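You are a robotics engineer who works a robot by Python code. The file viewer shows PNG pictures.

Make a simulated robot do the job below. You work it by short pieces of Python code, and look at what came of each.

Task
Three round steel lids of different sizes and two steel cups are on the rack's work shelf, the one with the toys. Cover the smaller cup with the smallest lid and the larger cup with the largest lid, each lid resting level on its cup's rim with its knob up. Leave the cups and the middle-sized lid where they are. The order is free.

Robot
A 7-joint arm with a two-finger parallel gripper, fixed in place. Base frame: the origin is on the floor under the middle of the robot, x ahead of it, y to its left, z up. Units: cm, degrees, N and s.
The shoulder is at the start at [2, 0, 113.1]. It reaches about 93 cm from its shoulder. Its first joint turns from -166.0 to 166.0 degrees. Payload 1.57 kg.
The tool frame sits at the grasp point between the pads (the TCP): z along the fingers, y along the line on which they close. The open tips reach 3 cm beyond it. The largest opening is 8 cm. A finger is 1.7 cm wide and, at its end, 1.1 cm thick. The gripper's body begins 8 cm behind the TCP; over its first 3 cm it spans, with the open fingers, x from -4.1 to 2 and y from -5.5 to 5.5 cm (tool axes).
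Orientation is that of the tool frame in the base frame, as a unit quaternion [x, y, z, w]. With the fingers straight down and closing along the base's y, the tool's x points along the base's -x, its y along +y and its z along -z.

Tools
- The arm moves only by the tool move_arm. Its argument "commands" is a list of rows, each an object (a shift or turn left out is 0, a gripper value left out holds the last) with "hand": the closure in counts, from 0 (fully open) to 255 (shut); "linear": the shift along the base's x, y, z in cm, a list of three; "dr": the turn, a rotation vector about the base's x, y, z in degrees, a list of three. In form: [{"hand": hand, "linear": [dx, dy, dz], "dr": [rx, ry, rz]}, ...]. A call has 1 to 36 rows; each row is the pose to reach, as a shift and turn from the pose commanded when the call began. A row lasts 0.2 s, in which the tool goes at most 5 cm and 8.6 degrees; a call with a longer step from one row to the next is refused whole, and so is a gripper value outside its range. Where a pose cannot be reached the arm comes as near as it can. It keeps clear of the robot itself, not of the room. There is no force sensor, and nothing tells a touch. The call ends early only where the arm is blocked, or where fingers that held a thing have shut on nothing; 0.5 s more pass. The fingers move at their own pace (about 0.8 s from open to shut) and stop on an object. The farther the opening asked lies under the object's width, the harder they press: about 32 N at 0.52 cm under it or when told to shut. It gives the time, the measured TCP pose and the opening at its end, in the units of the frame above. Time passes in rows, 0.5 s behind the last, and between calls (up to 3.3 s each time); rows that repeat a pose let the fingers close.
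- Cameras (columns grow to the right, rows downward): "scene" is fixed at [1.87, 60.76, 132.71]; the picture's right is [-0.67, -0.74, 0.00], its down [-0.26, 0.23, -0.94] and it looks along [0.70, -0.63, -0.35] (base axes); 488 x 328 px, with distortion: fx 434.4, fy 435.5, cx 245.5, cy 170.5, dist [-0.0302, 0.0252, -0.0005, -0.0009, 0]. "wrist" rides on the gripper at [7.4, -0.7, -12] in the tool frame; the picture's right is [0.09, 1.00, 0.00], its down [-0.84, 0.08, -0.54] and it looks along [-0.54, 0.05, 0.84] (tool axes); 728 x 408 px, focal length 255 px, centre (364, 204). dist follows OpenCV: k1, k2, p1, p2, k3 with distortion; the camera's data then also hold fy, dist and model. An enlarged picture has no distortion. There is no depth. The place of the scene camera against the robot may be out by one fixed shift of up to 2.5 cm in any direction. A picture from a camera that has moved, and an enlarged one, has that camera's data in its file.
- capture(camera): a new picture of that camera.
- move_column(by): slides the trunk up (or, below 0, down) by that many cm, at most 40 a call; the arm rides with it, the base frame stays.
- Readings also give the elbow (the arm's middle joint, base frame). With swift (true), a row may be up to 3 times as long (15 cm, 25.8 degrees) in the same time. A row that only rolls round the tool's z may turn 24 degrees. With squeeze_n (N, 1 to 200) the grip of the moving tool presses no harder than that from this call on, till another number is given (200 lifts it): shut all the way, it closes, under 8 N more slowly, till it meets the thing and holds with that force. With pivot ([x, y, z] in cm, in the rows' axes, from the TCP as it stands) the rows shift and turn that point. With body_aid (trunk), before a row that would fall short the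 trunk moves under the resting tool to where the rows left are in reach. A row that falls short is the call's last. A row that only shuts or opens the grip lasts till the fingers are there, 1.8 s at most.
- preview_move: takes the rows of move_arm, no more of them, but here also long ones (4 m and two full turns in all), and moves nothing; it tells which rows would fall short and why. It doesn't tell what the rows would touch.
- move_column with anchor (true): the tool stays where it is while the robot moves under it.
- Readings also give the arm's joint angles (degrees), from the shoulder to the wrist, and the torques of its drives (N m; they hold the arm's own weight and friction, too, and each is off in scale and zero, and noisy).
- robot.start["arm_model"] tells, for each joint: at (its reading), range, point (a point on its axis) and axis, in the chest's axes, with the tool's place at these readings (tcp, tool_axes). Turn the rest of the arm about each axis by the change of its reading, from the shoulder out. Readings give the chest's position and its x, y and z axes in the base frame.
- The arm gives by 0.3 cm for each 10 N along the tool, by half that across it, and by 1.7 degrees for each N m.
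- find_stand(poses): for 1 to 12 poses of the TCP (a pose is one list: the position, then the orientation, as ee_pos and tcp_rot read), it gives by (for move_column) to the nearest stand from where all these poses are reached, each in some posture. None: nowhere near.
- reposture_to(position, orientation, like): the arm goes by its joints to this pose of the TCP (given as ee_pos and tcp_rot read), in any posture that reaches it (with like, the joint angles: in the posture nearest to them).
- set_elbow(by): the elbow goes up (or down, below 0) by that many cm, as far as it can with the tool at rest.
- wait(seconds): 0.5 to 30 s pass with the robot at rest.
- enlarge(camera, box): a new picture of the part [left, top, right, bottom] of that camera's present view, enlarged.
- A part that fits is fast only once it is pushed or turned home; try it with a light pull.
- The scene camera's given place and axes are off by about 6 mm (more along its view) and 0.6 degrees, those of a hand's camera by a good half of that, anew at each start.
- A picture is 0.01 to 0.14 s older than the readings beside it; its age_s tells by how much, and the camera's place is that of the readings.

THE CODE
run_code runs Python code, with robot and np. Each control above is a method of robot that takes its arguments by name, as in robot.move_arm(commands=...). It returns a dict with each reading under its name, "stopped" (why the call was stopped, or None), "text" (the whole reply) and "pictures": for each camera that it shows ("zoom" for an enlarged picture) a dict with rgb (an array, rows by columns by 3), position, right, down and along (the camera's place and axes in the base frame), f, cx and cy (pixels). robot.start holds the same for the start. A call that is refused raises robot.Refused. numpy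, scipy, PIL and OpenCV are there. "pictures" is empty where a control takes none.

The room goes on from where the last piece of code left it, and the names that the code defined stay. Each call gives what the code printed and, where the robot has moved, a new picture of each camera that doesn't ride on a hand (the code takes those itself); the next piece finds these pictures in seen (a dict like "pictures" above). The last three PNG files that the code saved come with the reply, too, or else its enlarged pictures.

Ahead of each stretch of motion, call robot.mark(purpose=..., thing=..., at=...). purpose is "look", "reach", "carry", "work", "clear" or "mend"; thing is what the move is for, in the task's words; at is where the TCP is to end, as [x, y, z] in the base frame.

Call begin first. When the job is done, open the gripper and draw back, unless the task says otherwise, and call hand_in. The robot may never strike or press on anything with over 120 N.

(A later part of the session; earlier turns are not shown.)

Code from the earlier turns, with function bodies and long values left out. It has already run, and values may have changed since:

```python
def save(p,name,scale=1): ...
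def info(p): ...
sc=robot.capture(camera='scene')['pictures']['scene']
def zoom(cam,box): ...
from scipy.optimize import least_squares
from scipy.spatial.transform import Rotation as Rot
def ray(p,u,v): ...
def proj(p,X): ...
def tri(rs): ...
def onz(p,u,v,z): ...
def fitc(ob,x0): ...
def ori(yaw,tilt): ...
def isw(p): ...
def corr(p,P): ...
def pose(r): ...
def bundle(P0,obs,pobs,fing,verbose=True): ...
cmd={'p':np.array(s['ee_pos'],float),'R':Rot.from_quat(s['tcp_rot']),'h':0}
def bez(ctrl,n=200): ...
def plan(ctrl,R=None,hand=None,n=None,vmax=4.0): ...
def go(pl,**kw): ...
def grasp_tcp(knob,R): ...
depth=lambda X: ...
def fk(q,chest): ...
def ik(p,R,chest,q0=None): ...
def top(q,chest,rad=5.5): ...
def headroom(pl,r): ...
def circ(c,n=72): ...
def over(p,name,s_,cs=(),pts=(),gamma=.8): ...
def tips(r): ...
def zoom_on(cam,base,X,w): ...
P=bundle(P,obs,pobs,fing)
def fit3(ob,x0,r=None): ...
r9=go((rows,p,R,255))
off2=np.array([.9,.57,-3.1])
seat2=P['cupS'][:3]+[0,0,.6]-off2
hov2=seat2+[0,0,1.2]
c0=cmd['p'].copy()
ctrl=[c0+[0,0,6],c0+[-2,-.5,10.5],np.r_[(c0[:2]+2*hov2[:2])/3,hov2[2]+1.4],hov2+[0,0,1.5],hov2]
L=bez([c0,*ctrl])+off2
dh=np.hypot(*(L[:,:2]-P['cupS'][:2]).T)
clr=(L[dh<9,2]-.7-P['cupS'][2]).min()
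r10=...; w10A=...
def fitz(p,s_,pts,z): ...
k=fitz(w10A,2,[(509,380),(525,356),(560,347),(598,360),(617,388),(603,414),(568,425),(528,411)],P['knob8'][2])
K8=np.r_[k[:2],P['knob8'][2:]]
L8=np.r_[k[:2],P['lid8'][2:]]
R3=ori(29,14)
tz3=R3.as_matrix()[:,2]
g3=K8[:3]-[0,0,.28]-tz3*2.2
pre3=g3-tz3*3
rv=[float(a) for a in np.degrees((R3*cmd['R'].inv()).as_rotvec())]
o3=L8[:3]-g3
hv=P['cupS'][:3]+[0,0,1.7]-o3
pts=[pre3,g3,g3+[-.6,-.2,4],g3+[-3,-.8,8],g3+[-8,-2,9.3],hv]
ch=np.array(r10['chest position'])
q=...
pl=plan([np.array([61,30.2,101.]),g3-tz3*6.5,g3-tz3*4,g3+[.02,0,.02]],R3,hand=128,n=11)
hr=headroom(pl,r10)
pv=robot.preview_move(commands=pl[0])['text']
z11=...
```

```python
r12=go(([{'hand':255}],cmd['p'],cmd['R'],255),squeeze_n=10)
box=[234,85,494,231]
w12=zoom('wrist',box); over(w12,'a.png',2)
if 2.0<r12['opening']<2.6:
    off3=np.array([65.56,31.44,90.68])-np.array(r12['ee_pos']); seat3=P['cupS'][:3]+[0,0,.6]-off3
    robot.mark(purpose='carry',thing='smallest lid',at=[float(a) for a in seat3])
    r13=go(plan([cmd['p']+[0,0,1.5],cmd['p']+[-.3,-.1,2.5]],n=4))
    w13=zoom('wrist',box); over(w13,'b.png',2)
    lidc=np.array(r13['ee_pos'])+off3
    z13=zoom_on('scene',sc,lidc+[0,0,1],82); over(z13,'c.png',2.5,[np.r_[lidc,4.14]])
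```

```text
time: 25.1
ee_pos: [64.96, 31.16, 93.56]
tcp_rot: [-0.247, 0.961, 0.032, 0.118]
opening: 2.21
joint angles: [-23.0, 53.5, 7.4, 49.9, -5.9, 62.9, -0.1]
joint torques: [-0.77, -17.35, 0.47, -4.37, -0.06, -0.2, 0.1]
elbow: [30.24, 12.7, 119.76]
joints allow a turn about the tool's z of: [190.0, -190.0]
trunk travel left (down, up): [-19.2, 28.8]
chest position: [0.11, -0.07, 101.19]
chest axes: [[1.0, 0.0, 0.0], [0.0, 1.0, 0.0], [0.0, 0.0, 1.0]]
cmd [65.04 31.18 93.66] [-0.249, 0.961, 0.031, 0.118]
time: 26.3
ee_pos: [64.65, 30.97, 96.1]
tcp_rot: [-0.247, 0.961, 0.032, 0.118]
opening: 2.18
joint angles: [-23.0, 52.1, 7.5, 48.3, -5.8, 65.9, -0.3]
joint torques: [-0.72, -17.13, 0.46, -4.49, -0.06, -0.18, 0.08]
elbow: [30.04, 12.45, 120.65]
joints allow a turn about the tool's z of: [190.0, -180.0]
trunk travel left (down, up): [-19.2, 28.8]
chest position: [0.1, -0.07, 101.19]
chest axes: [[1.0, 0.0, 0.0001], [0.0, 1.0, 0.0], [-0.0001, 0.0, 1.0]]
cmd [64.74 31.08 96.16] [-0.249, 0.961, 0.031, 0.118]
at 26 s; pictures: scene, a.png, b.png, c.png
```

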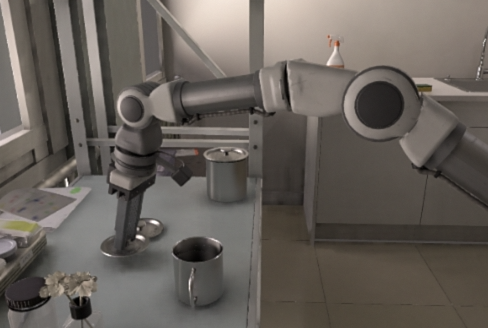

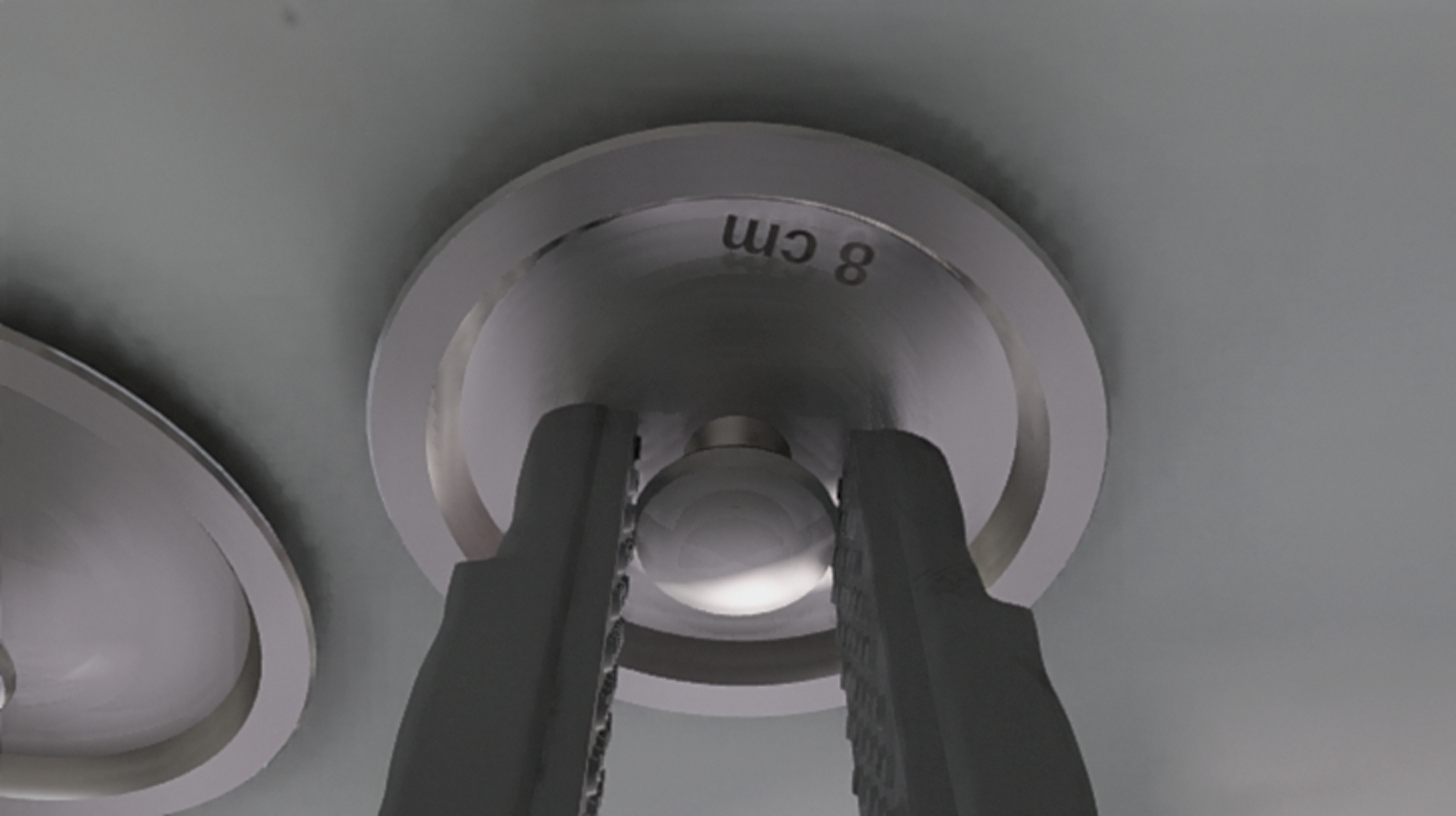

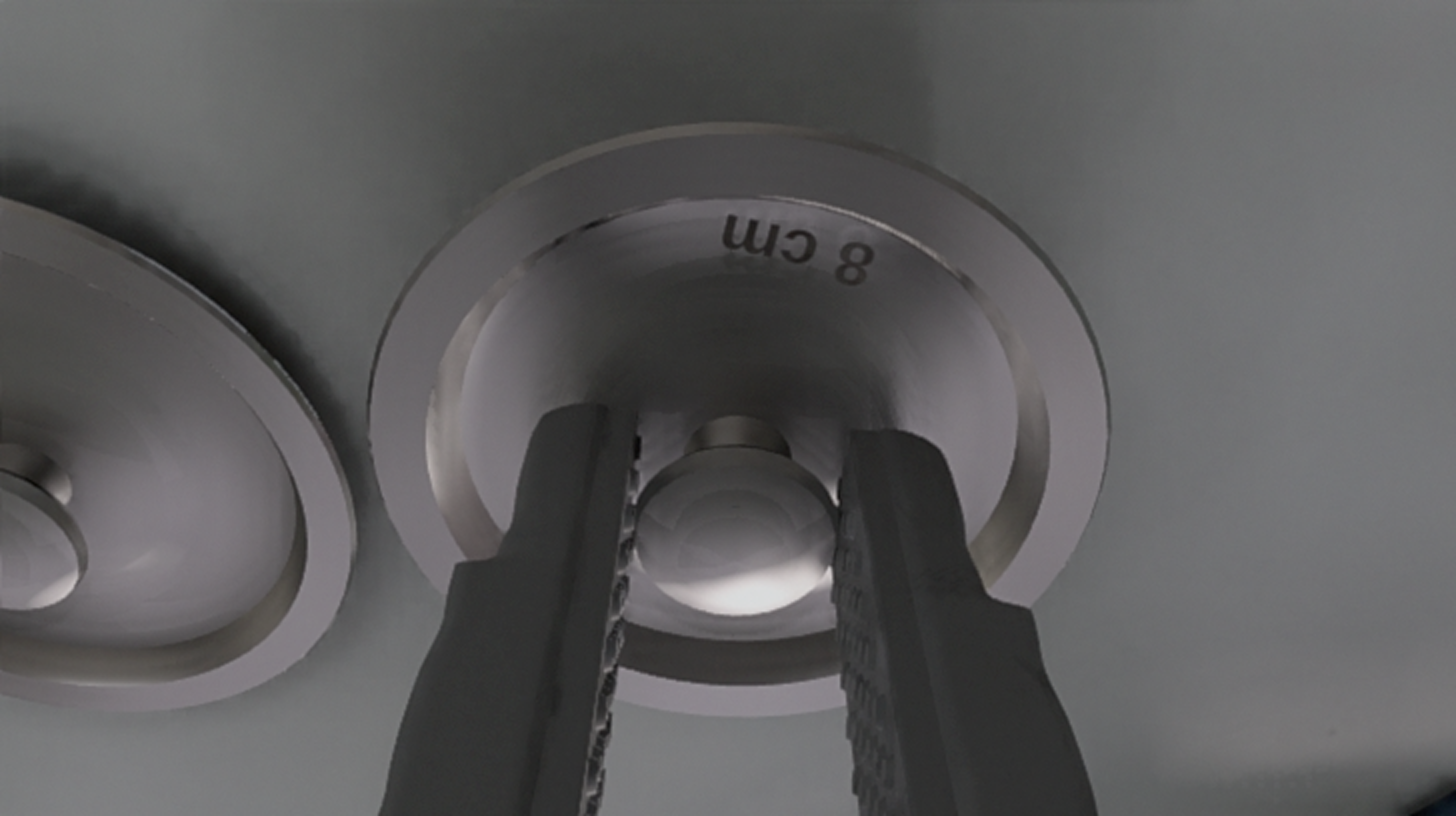

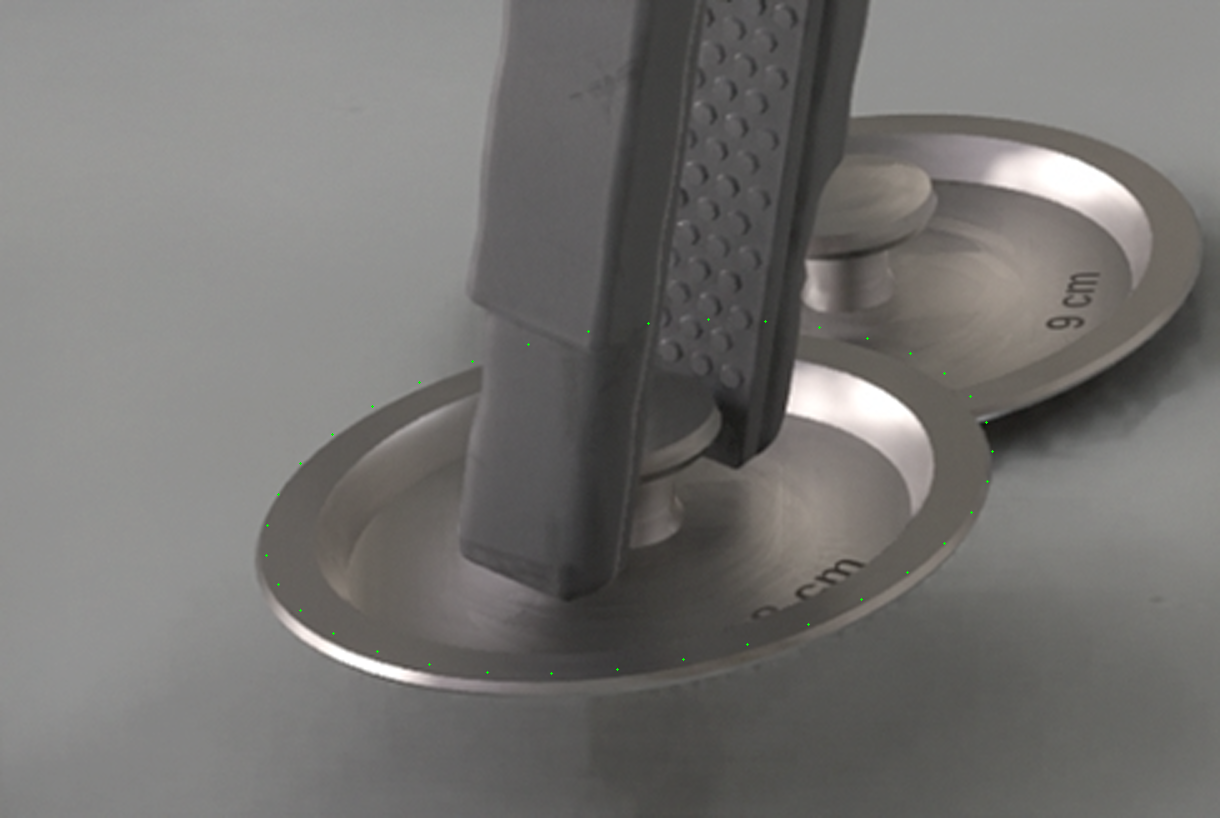

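```python
hov3=seat3+[0,0,1.2]
c0=cmd['p'].copy()
ctrl=[c0+[-.8,-.2,4],c0+[-3,-.7,7.8],np.r_[(c0[:2]+2*hov3[:2])/3,hov3[2]+1.4],hov3+[0,0,1.3],hov3]
pl=plan(ctrl,n=15)
L=bez([c0,*ctrl])+off3; dh=np.hypot(*(L[:,:2]-P['cupS'][:2]).T)
clr=(L[dh<8.6,2]-.7-P['cupS'][2]).min(); hr=headroom(pl,r13); pv=robot.preview_move(commands=pl[0])['text']
print(seat3,clr,hr,pv)
if clr>.9 and hr.max()<132.2 and 'every row' in pv:
    r14=go(pl)
    lidc=np.array(r14['ee_pos'])+off3; print('lid centre',lidc)
    w14=zoom('wrist',box); z14=zoom_on('scene',sc,P['cupS'][:3]+[0,0,1],82)
    over(w14,'a.png',2,[np.r_[lidc,4.14],P['cupS']],tips(r14)); over(z14,'b.png',2.5,[np.r_[lidc,4.14],P['cupS']],tips(r14))
```

```text
[ 48.17  27.29 101.32] 1.0999999999999943 [125.72 126.19 126.94 127.99 129.2  130.36 131.26 131.83 132.08 132.06
 131.83 131.45 130.99 130.54 130.31] every row is in reach
time: 29.6
ee_pos: [48.14, 27.16, 102.47]
tcp_rot: [-0.247, 0.961, 0.032, 0.118]
opening: 2.18
joint angles: [-23.9, 19.7, 8.8, 92.6, -4.4, 54.0, 5.1]
joint torques: [-0.3, -10.64, 0.27, -4.33, -0.05, -0.19, 0.04]
elbow: [15.71, 6.78, 133.92]
joints allow a turn about the tool's z of: [180.0, -220.0]
trunk travel left (down, up): [-19.2, 28.8]
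chest position: [0.11, -0.07, 101.19]
chest axes: [[1.0, 0.0, 0.0], [0.0, 1.0, 0.0], [0.0, 0.0, 1.0]]
cmd [ 48.17  27.29 102.52] [-0.249, 0.961, 0.031, 0.118]
lid centre [48.74 27.44 99.59]
at 30 s; pictures: scene, a.png, b.png
```

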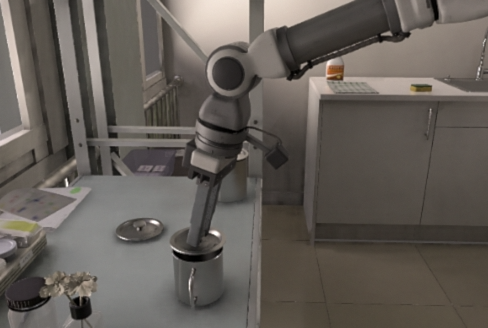

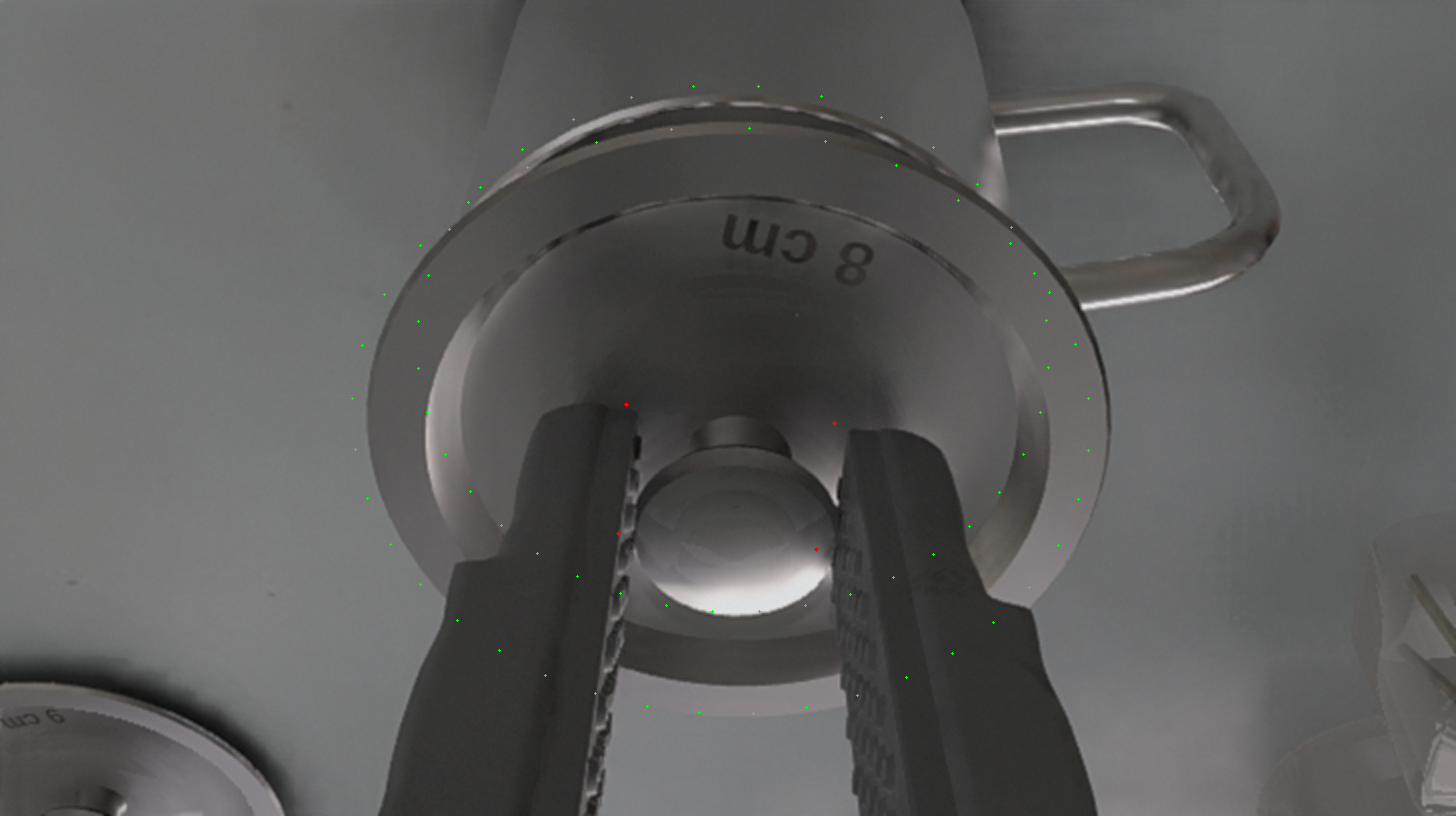

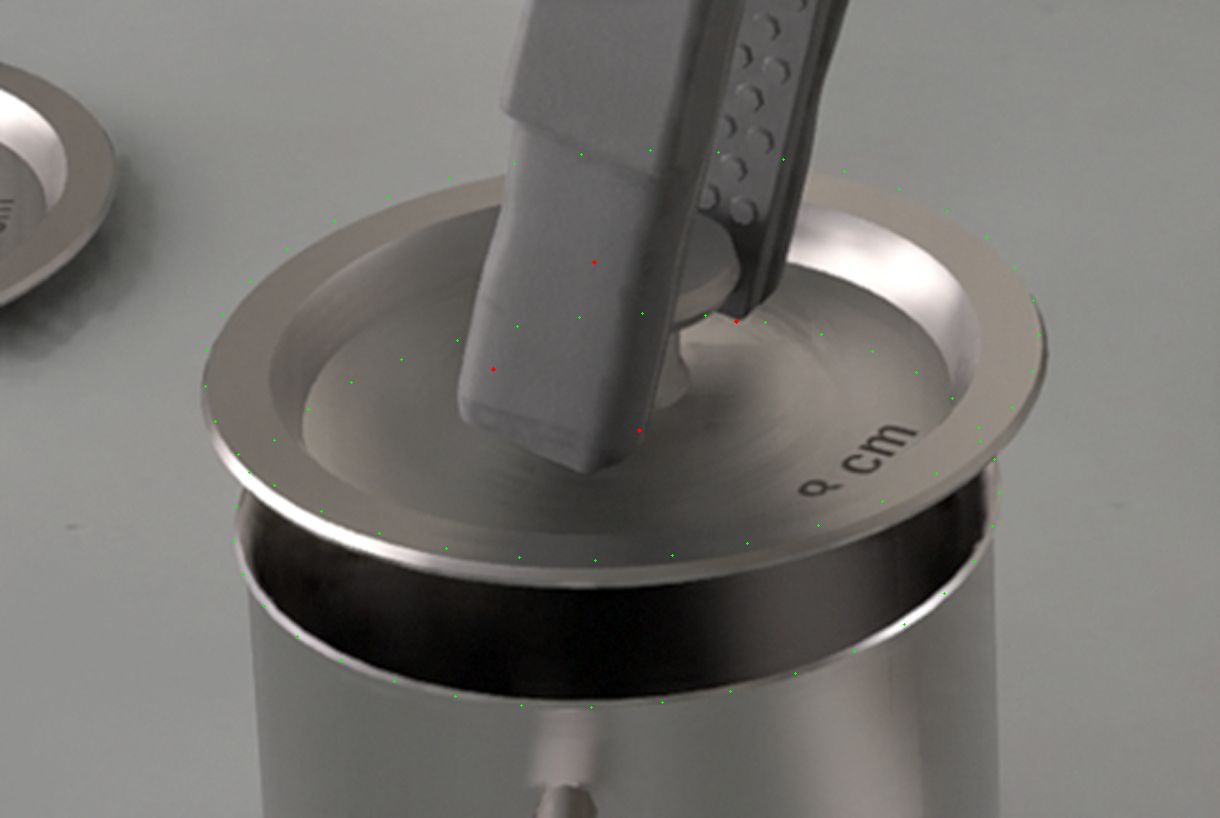

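```python
lw=fitz(w14,2,[(368,420),(385,510),(440,592),(640,705),(740,716),(830,708),(1040,598),(1090,520),(1108,430),(740,134),(600,156),(880,158)],99.6)
cw=fitz(w14,2,[(482,193),(540,147),(600,117),(670,99),(735,94),(810,103),(880,127),(940,162),(985,200)],P['cupS'][2])
Q=np.array([onz(corr(w14,P),u/2,v/2,P['cupS'][2])[:2] for u,v in[(482,193),(540,147),(600,117),(670,99),(735,94),(810,103),(880,127),(940,162),(985,200)]])
cw2=least_squares(lambda c:np.hypot(*(Q-c).T)-P['cupS'][3],P['cupS'][:2]).x
ls=fitz(z14,2.5,[(203,390),(235,310),(320,237),(420,193),(495,175),(810,173),(900,194),(990,246),(1043,335),(1010,412),(900,497),(750,552),(600,569),(450,558),(320,519),(235,457)],99.6)
print(lw,cw,cw2,ls,P['cupS'])
d=((cw2-lw[:2])+(P['cupS'][:2]-ls[:2]))/2; print(cw2-lw[:2],P['cupS'][:2]-ls[:2],d)
if np.linalg.norm(d)<.35:
    r15=go(plan([cmd['p']+[*d,-.5],cmd['p']+[*d,-1.3]],n=4))
    lidc=np.array(r15['ee_pos'])+off3; print('lid centre',lidc)
    w15=zoom('wrist',box); z15=zoom_on('scene',sc,P['cupS'][:3]+[0,0,1],82)
    over(w15,'a.png',2,[np.r_[P['cupS'][:3]+[0,0,.6],4.14]]); over(z15,'b.png',2.5,[np.r_[P['cupS'][:3]+[0,0,.6],4.14]])
```

```text
[48.68 27.64  4.14] [48.89 27.66  3.88] [48.85 27.64] [48.59 27.54  4.13] [48.77 27.57 97.84  3.83]
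[0.17 0.  ] [0.18 0.04] [0.17 0.02]
time: 30.6
ee_pos: [48.22, 27.27, 101.41]
tcp_rot: [-0.247, 0.961, 0.031, 0.119]
opening: 2.18
joint angles: [-23.7, 20.5, 8.7, 93.4, -4.5, 52.3, 5.0]
joint torques: [-1.52, -9.78, 0.34, -3.24, -0.03, -0.13, 0.15]
elbow: [15.99, 6.94, 133.57]
joints allow a turn about the tool's z of: [180.0, -220.0]
trunk travel left (down, up): [-19.2, 28.8]
chest position: [0.09, -0.08, 101.19]
chest axes: [[1.0, 0.0, 0.0002], [0.0, 1.0, 0.0001], [-0.0002, -0.0001, 1.0]]
cmd [ 48.34  27.32 101.22] [-0.249, 0.961, 0.031, 0.118]
lid centre [48.82 27.55 98.53]
at 31 s; pictures: scene, a.png, b.png
```

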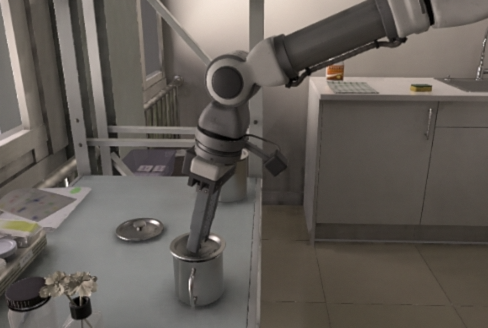

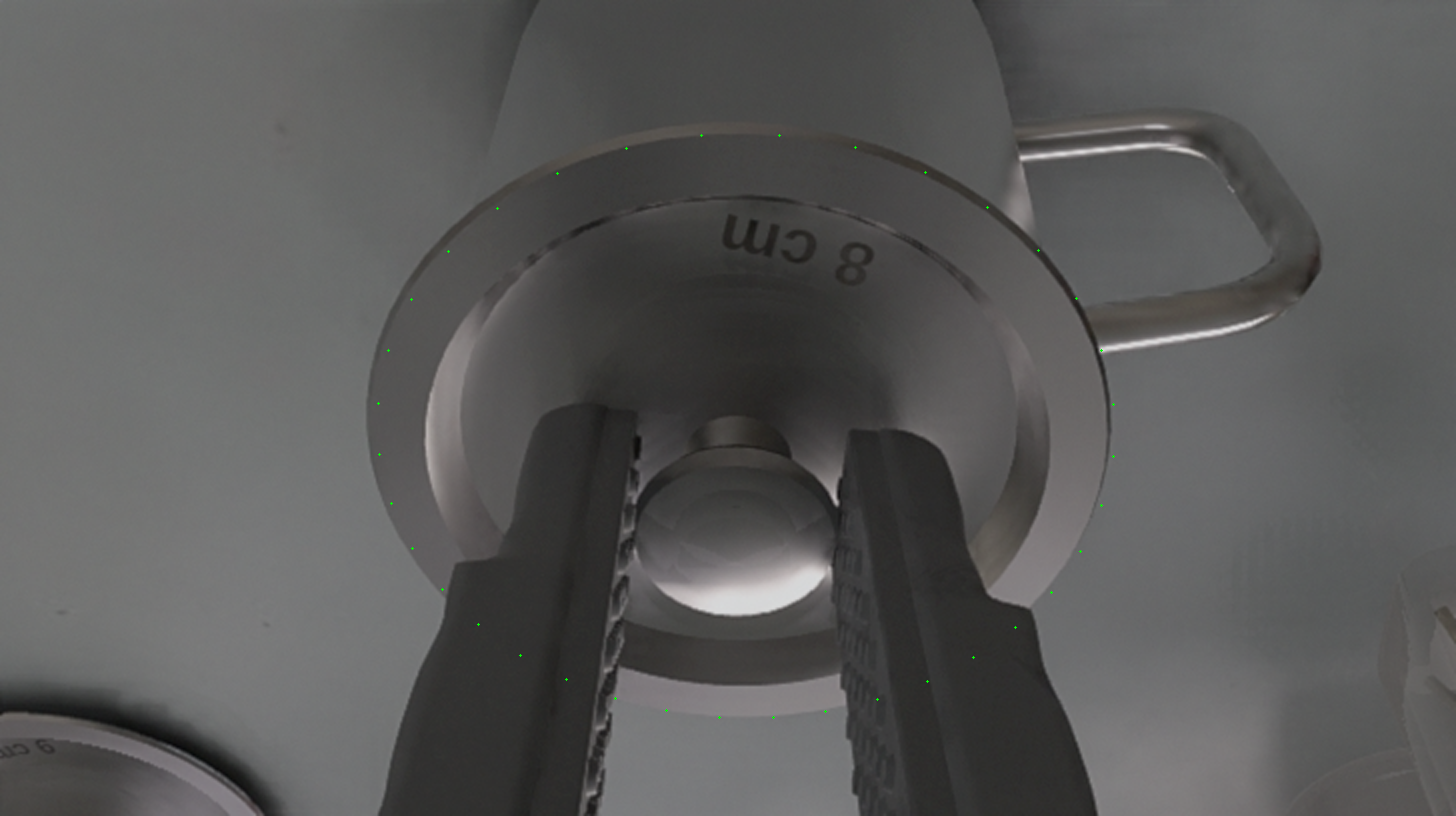

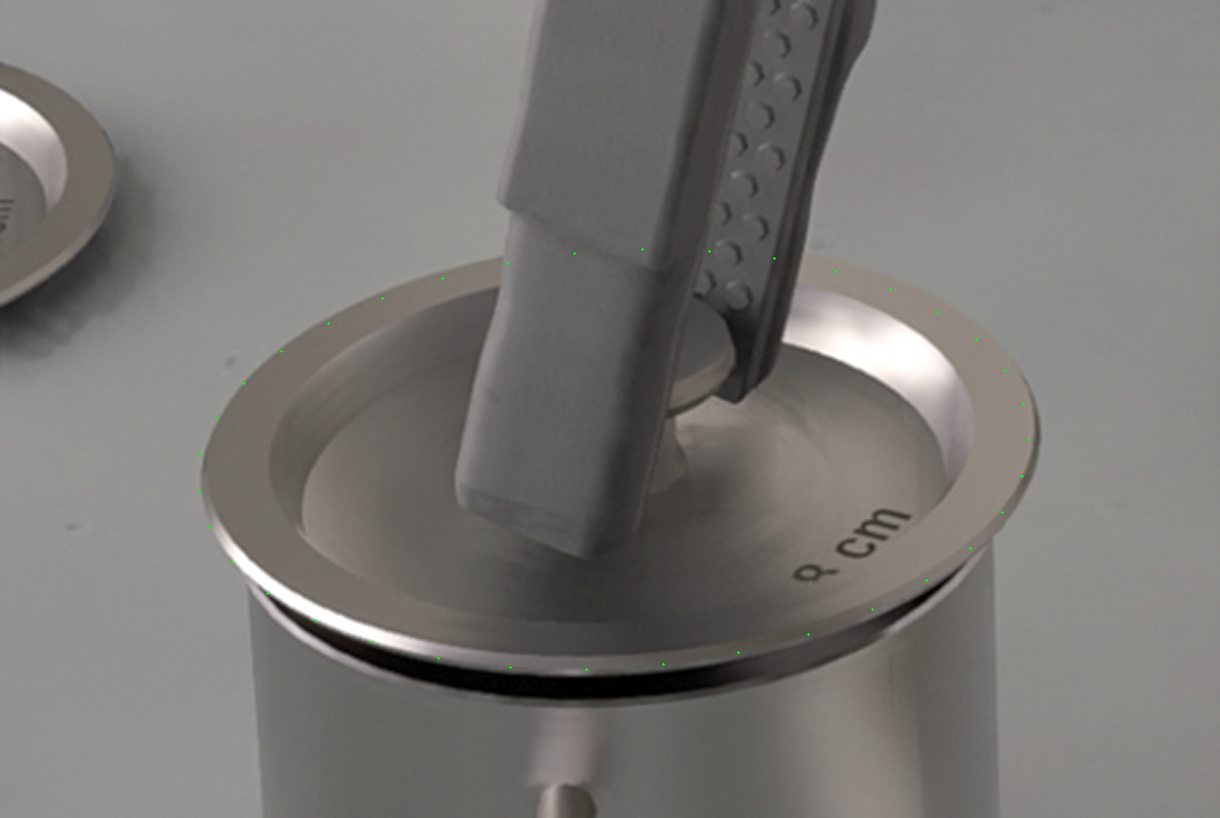

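```python
end=np.array([37.,17.,106.5])
robot.mark(purpose='clear',thing='smallest lid',at=[float(a) for a in end])
rows=[{'linear':[0,0,.1],'hand':185},{'linear':[0,0,.2],'hand':155},{'linear':[0,0,.2],'hand':128}]
r16=go((rows,cmd['p']+[0,0,.2],cmd['R'],128))
w16=zoom('wrist',box); z16=zoom_on('scene',sc,P['cupS'][:3]+[0,0,1],82)
over(w16,'a.png',2,[np.r_[P['cupS'][:3]+[0,0,.65],4.14]]); over(z16,'b.png',2.5,[np.r_[P['cupS'][:3]+[0,0,.65],4.14]])
```

```text
time: 31.6
ee_pos: [48.21, 27.28, 101.4]
tcp_rot: [-0.247, 0.961, 0.031, 0.119]
opening: 3.96
joint angles: [-23.8, 20.4, 8.7, 93.5, -4.6, 52.3, 5.1]
joint torques: [-0.7, -10.68, 0.32, -4.29, -0.06, -0.18, 0.08]
elbow: [15.99, 6.94, 133.57]
joints allow a turn about the tool's z of: [180.0, -220.0]
trunk travel left (down, up): [-19.2, 28.8]
chest position: [0.11, -0.07, 101.18]
chest axes: [[1.0, 0.0, 0.0], [0.0, 1.0, 0.0], [0.0, 0.0, 1.0]]
cmd [ 48.34  27.32 101.42] [-0.249, 0.961, 0.031, 0.118]
at 32 s; pictures: scene, a.png, b.png
```

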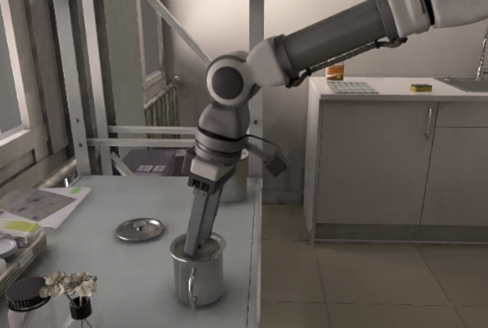

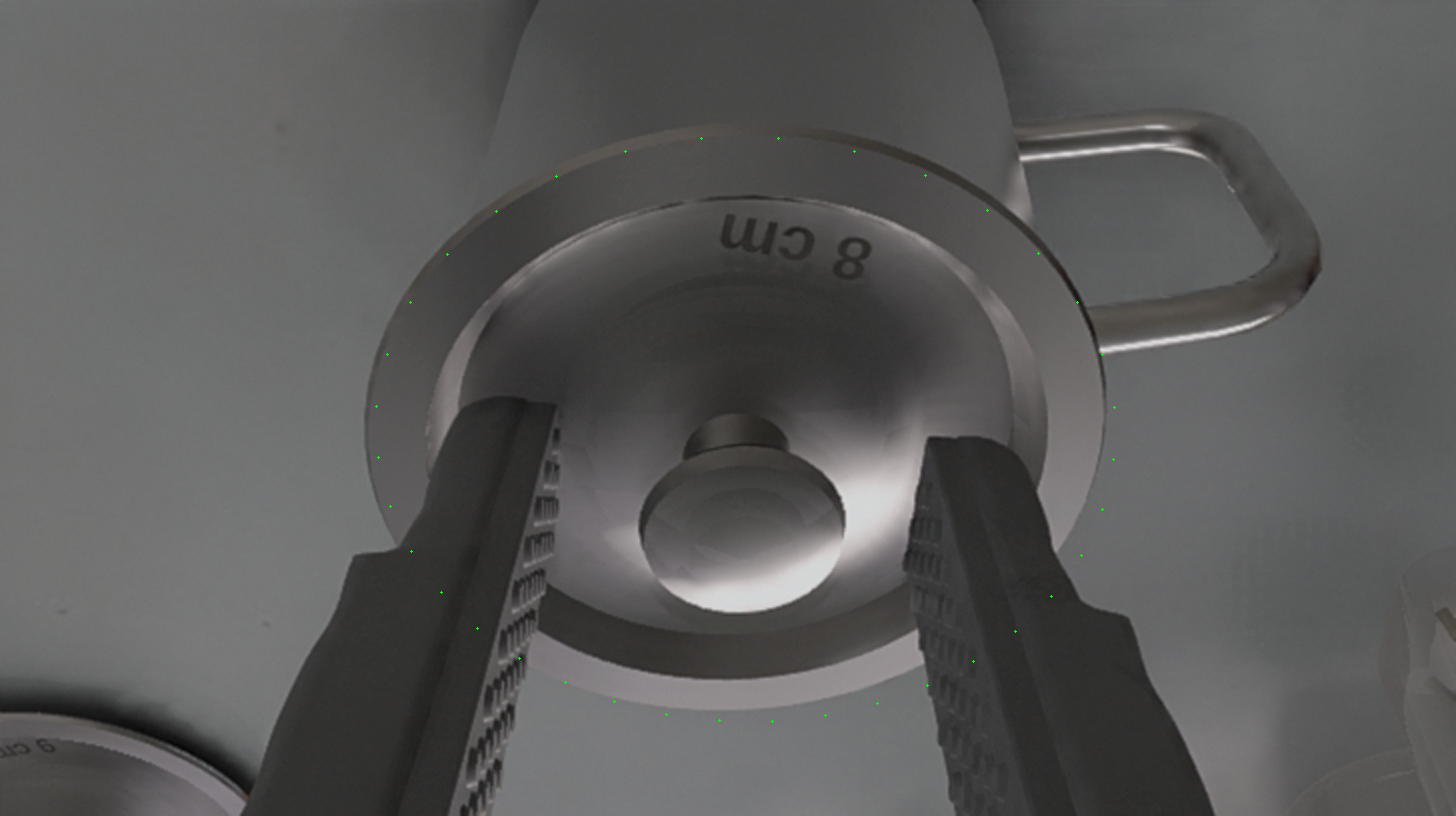

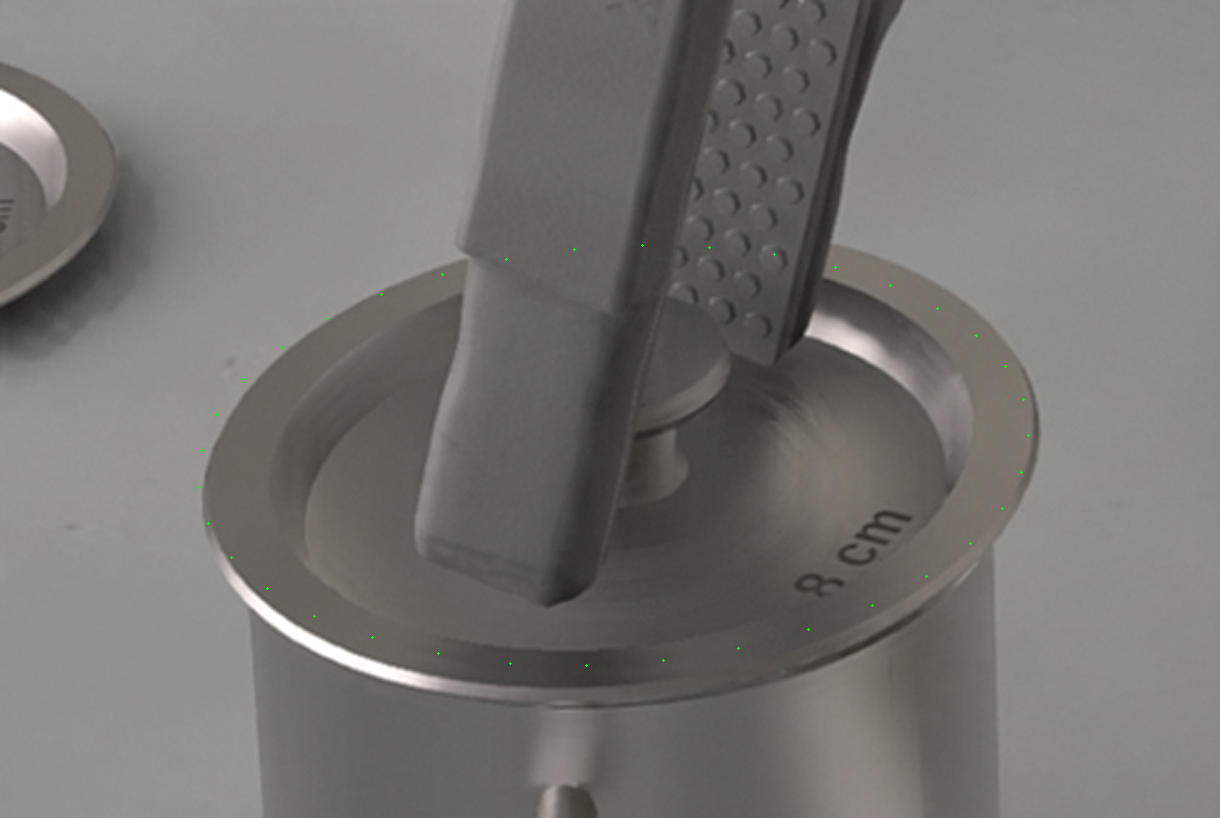

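```python
a=(z16,2.5,[(204,490),(225,425),(280,355),(370,292),(460,261),(840,246),(920,275),(990,329),(1030,395),(1036,440),(1005,520),(920,595),(800,654),(680,681),(560,688),(440,675),(330,638),(245,573)])
b=(w16,2,[(369,420),(392,530),(530,666),(620,699),(730,711),(830,699),(915,668),(1060,552),(1092,480),(1103,400),(740,135),(600,160),(880,156),(450,253),(1030,245)])
x16=fit3([a,b],[48.7,27.5,98.4,4.14])
a=(z15,2.5,[(203,470),(235,390),(320,320),(420,276),(500,257),(805,255),(900,279),(985,331),(1036,420),(1005,500),(900,582),(750,640),(590,658),(440,646),(320,608),(235,541)])
b=(w15,2,[(369,420),(385,510),(440,592),(640,705),(740,716),(830,708),(1040,598),(1090,520),(1108,430),(740,134),(600,156),(880,158)])
x15=fit3([a,b],[48.7,27.5,98.4,4.14])
print(P['cupS'],'tool y',R3.as_matrix()[:,1])
w17=zoom('wrist',[240,45,490,185]); over(w17,'a.png',2,[np.r_[P['cupS'][:2],z,3.74] for z in(90.8,94,97)],gamma=.7)
z17=zoom_on('scene',sc,P['cupS'][:3],62); over(z17,'b.png',3,[P['cupS']],gamma=.7)
```

```text
c [48.73 27.49 98.46] tilt [-1.93  3.5 ] r 4.1 rms 0.031
c [48.77 27.48 98.53] tilt [0.15 0.28] r 4.12 rms 0.026
[48.77 27.57 97.84  3.83] tool y [-0.48  0.87  0.  ]
at 32 s; pictures: a.png, b.png
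```

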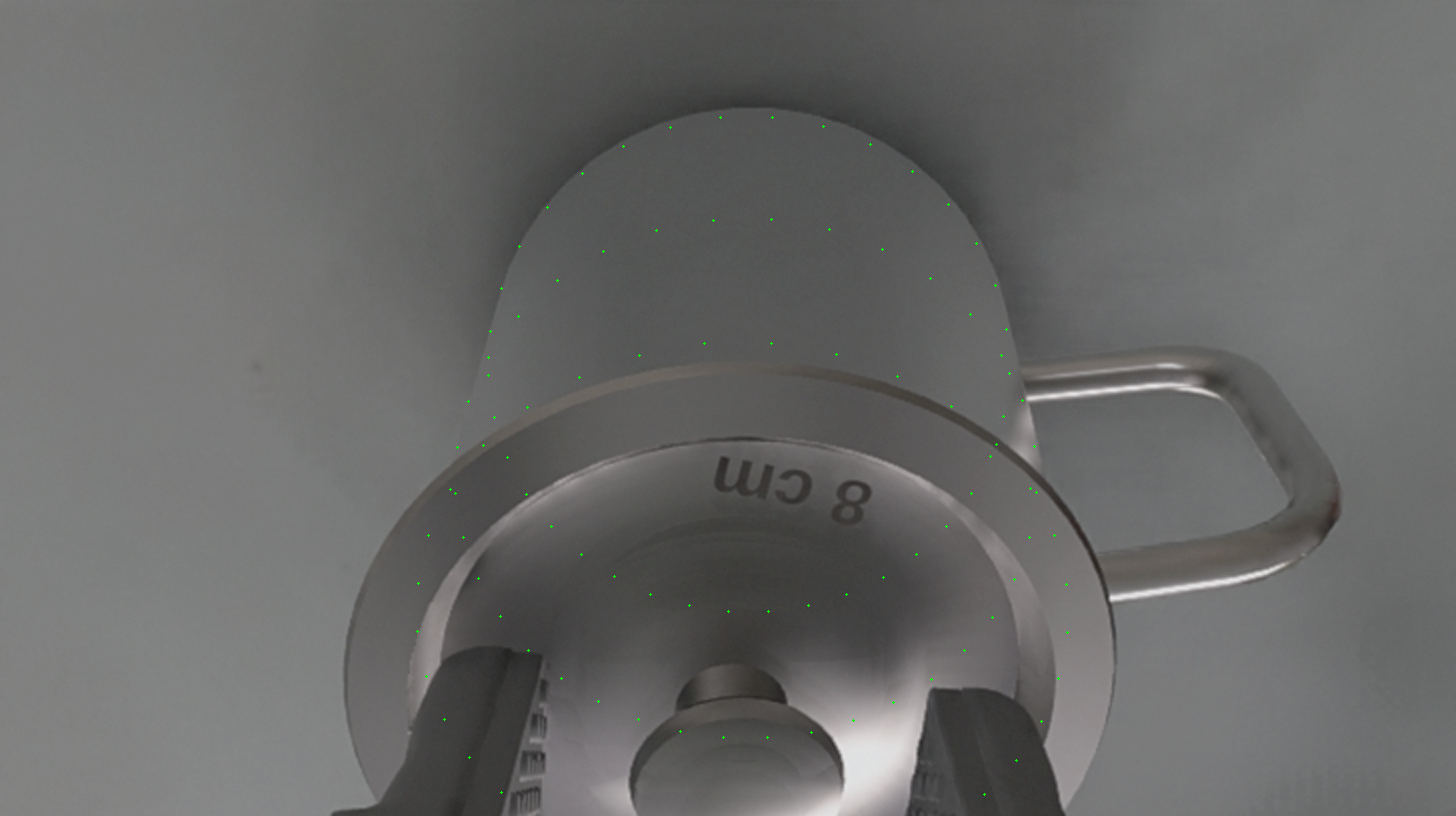

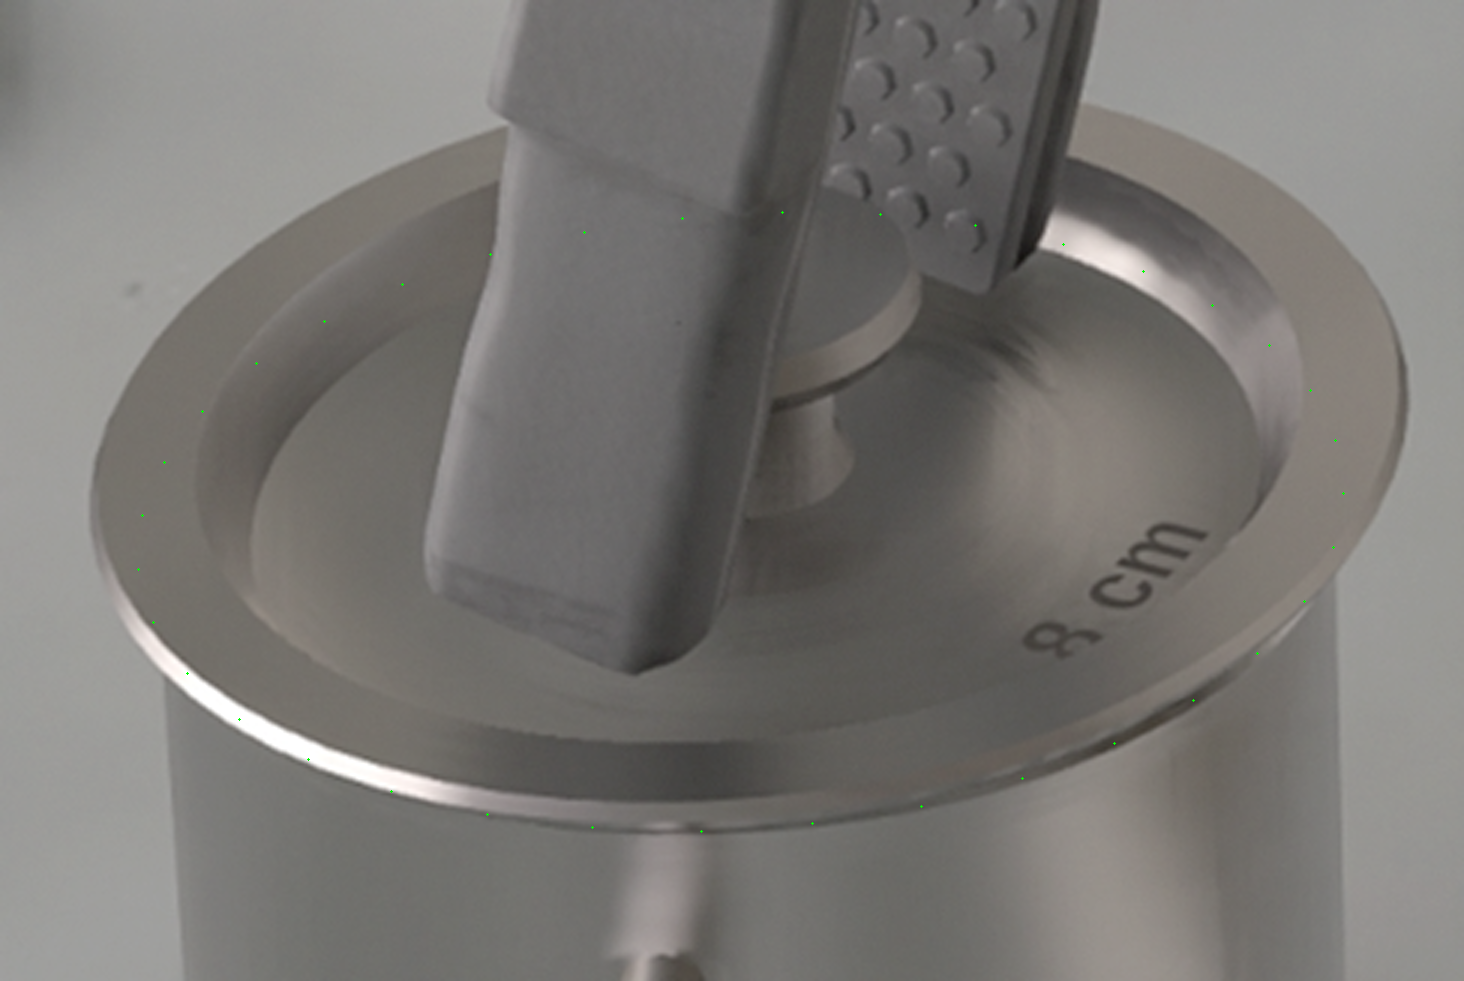

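```python
robot.mark(purpose='mend',thing='smallest lid',at=[48.3,27.3,101.4])
r17=go(([{'hand':255}],cmd['p'],cmd['R'],255),squeeze_n=10)
w18=zoom('wrist',box); z18=zoom_on('scene',sc,P['cupS'][:3]+[0,0,1],82)
over(w18,'a.png',2,[np.r_[P['cupS'][:3]+[0,0,.65],4.14]]); over(z18,'b.png',2.5,[np.r_[P['cupS'][:3]+[0,0,.65],4.14]])
```

```text
time: 33.2
ee_pos: [48.21, 27.28, 101.4]
tcp_rot: [-0.247, 0.961, 0.031, 0.119]
opening: 2.23
joint angles: [-23.8, 20.4, 8.7, 93.5, -4.6, 52.3, 5.1]
joint torques: [-0.77, -11.09, 0.33, -4.3, -0.11, -0.2, 0.1]
elbow: [15.99, 6.94, 133.57]
joints allow a turn about the tool's z of: [180.0, -220.0]
trunk travel left (down, up): [-19.2, 28.8]
chest position: [0.11, -0.07, 101.19]
chest axes: [[1.0, 0.0, 0.0], [0.0, 1.0, 0.0], [0.0, 0.0, 1.0]]
cmd [ 48.34  27.32 101.42] [-0.249, 0.961, 0.031, 0.118]
at 33 s; pictures: scene, a.png, b.png
```

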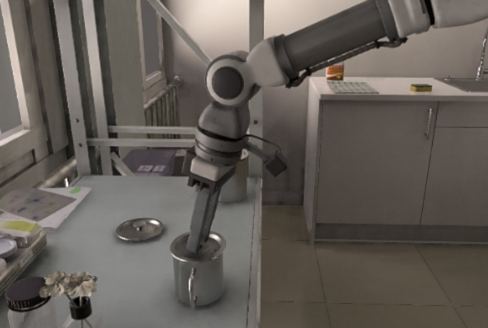

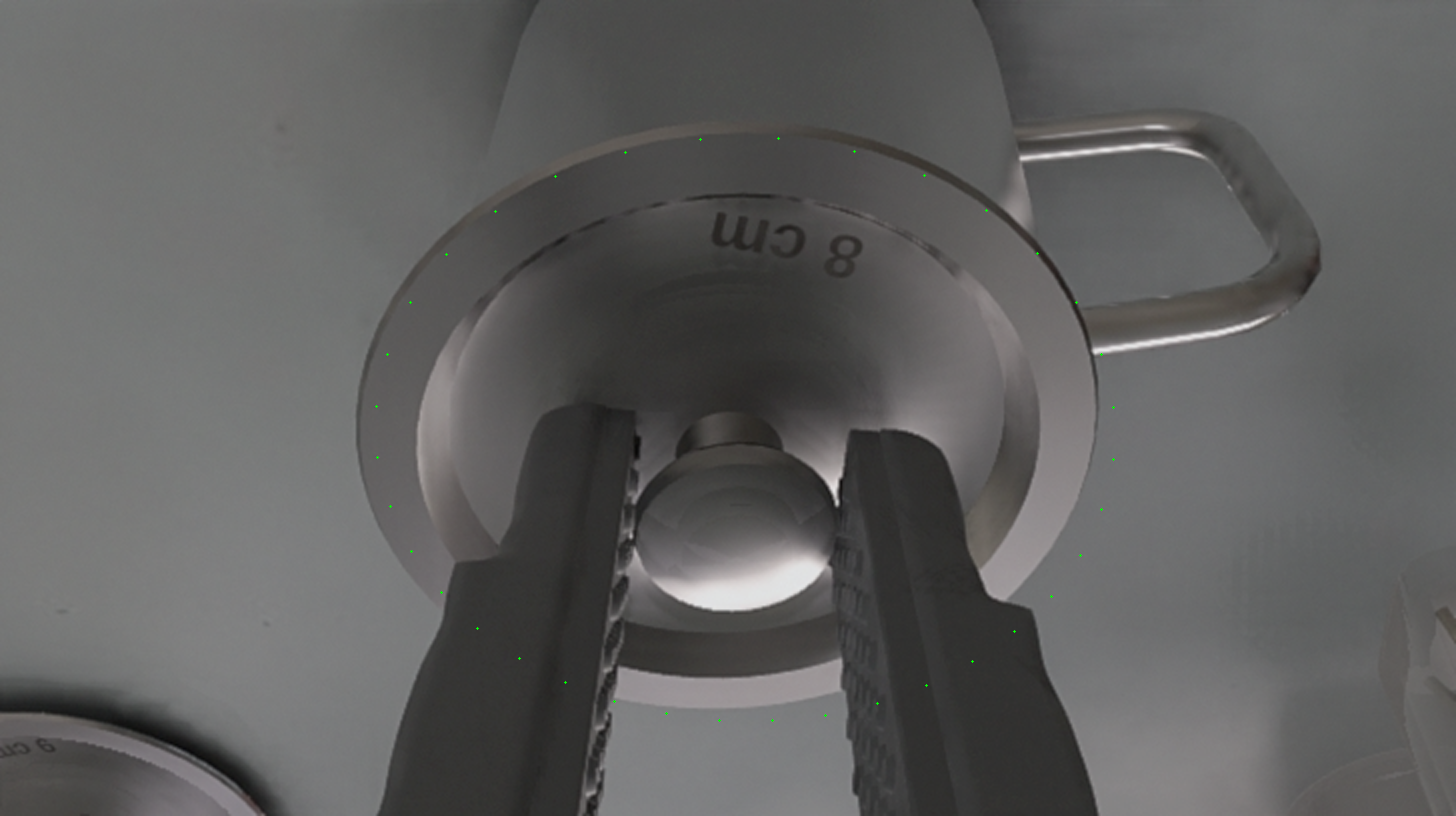

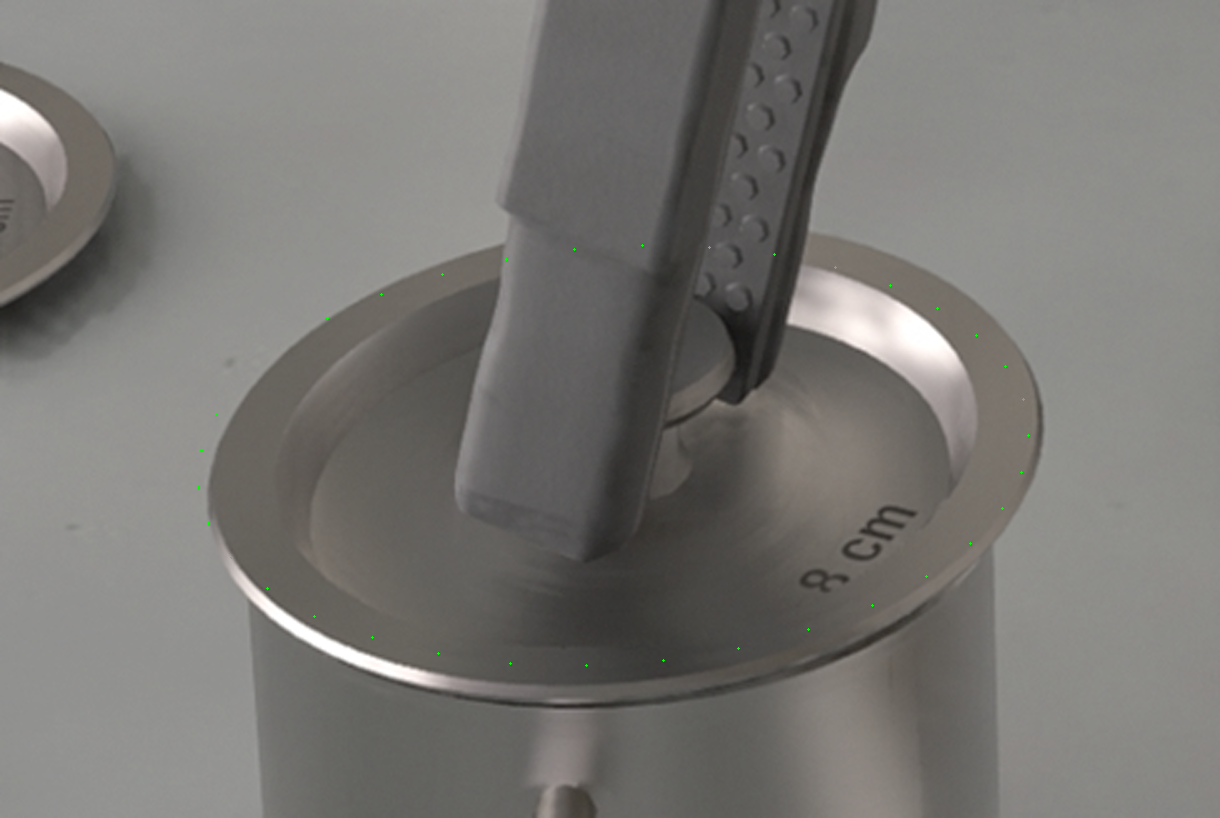

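```python
a=(z18,2.5,[(209,490),(230,420),(285,349),(380,282),(500,246),(815,234),(920,265),(990,317),(1035,385),(1040,430),(1010,513),(920,592),(800,650),(680,678),(560,684),(440,671),(330,631),(250,568)])
b=(w18,2,[(361,420),(382,525),(440,606),(620,699),(730,709),(830,694),(1020,597),(1080,495),(1096,400),(740,133),(600,156),(880,156),(450,245),(1030,252)])
x18=fit3([a,b],[48.7,27.5,98.4,4.14])
n=np.r_[x18[3:5],1];n/=np.linalg.norm(n); ax=np.cross(n,[0,0,1]); dR=Rot.from_rotvec(ax/np.linalg.norm(ax)*np.arcsin(np.linalg.norm(ax)))
arm=np.array(r17['ee_pos'])-x18[:3]
tgt=np.r_[P['cupS'][:2],98.9]
dp=tgt+dR.apply(arm)-np.array(r17['ee_pos']); print(np.degrees(dR.as_rotvec()),dp)
r18=go(plan([cmd['p']+[0,0,.35],cmd['p']+dp],dR*cmd['R'],n=4))
w19=zoom('wrist',box); z19=zoom_on('scene',sc,P['cupS'][:3]+[0,0,1],82)
over(w19,'a.png',2,[np.r_[tgt,4.14],np.r_[P['cupS'][:2],94,3.76]]); over(z19,'b.png',2.5,[np.r_[tgt,4.14],P['cupS']])
```

```text
c [48.74 27.42 98.48] tilt [-1.91  3.76] r 4.11 rms 0.04
[ 3.76  1.91 -0.  ] [ 0.12 -0.04  0.42]
time: 34.4
ee_pos: [48.37, 27.05, 101.82]
tcp_rot: [-0.242, 0.962, 0.066, 0.108]
opening: 2.21
joint angles: [-20.8, 20.5, 10.1, 92.9, 0.5, 52.9, 1.3]
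joint torques: [-0.64, -10.66, 0.58, -4.6, 0.0, -0.28, 0.05]
elbow: [16.46, 5.97, 133.47]
joints allow a turn about the tool's z of: [210.0, -220.0]
trunk travel left (down, up): [-19.2, 28.8]
chest position: [0.11, -0.08, 101.19]
chest axes: [[1.0, 0.0, 0.0001], [0.0, 1.0, 0.0001], [-0.0001, -0.0001, 1.0]]
cmd [ 48.46  27.28 101.84] [-0.244, 0.961, 0.066, 0.11]
at 34 s; pictures: scene, a.png, b.png
```

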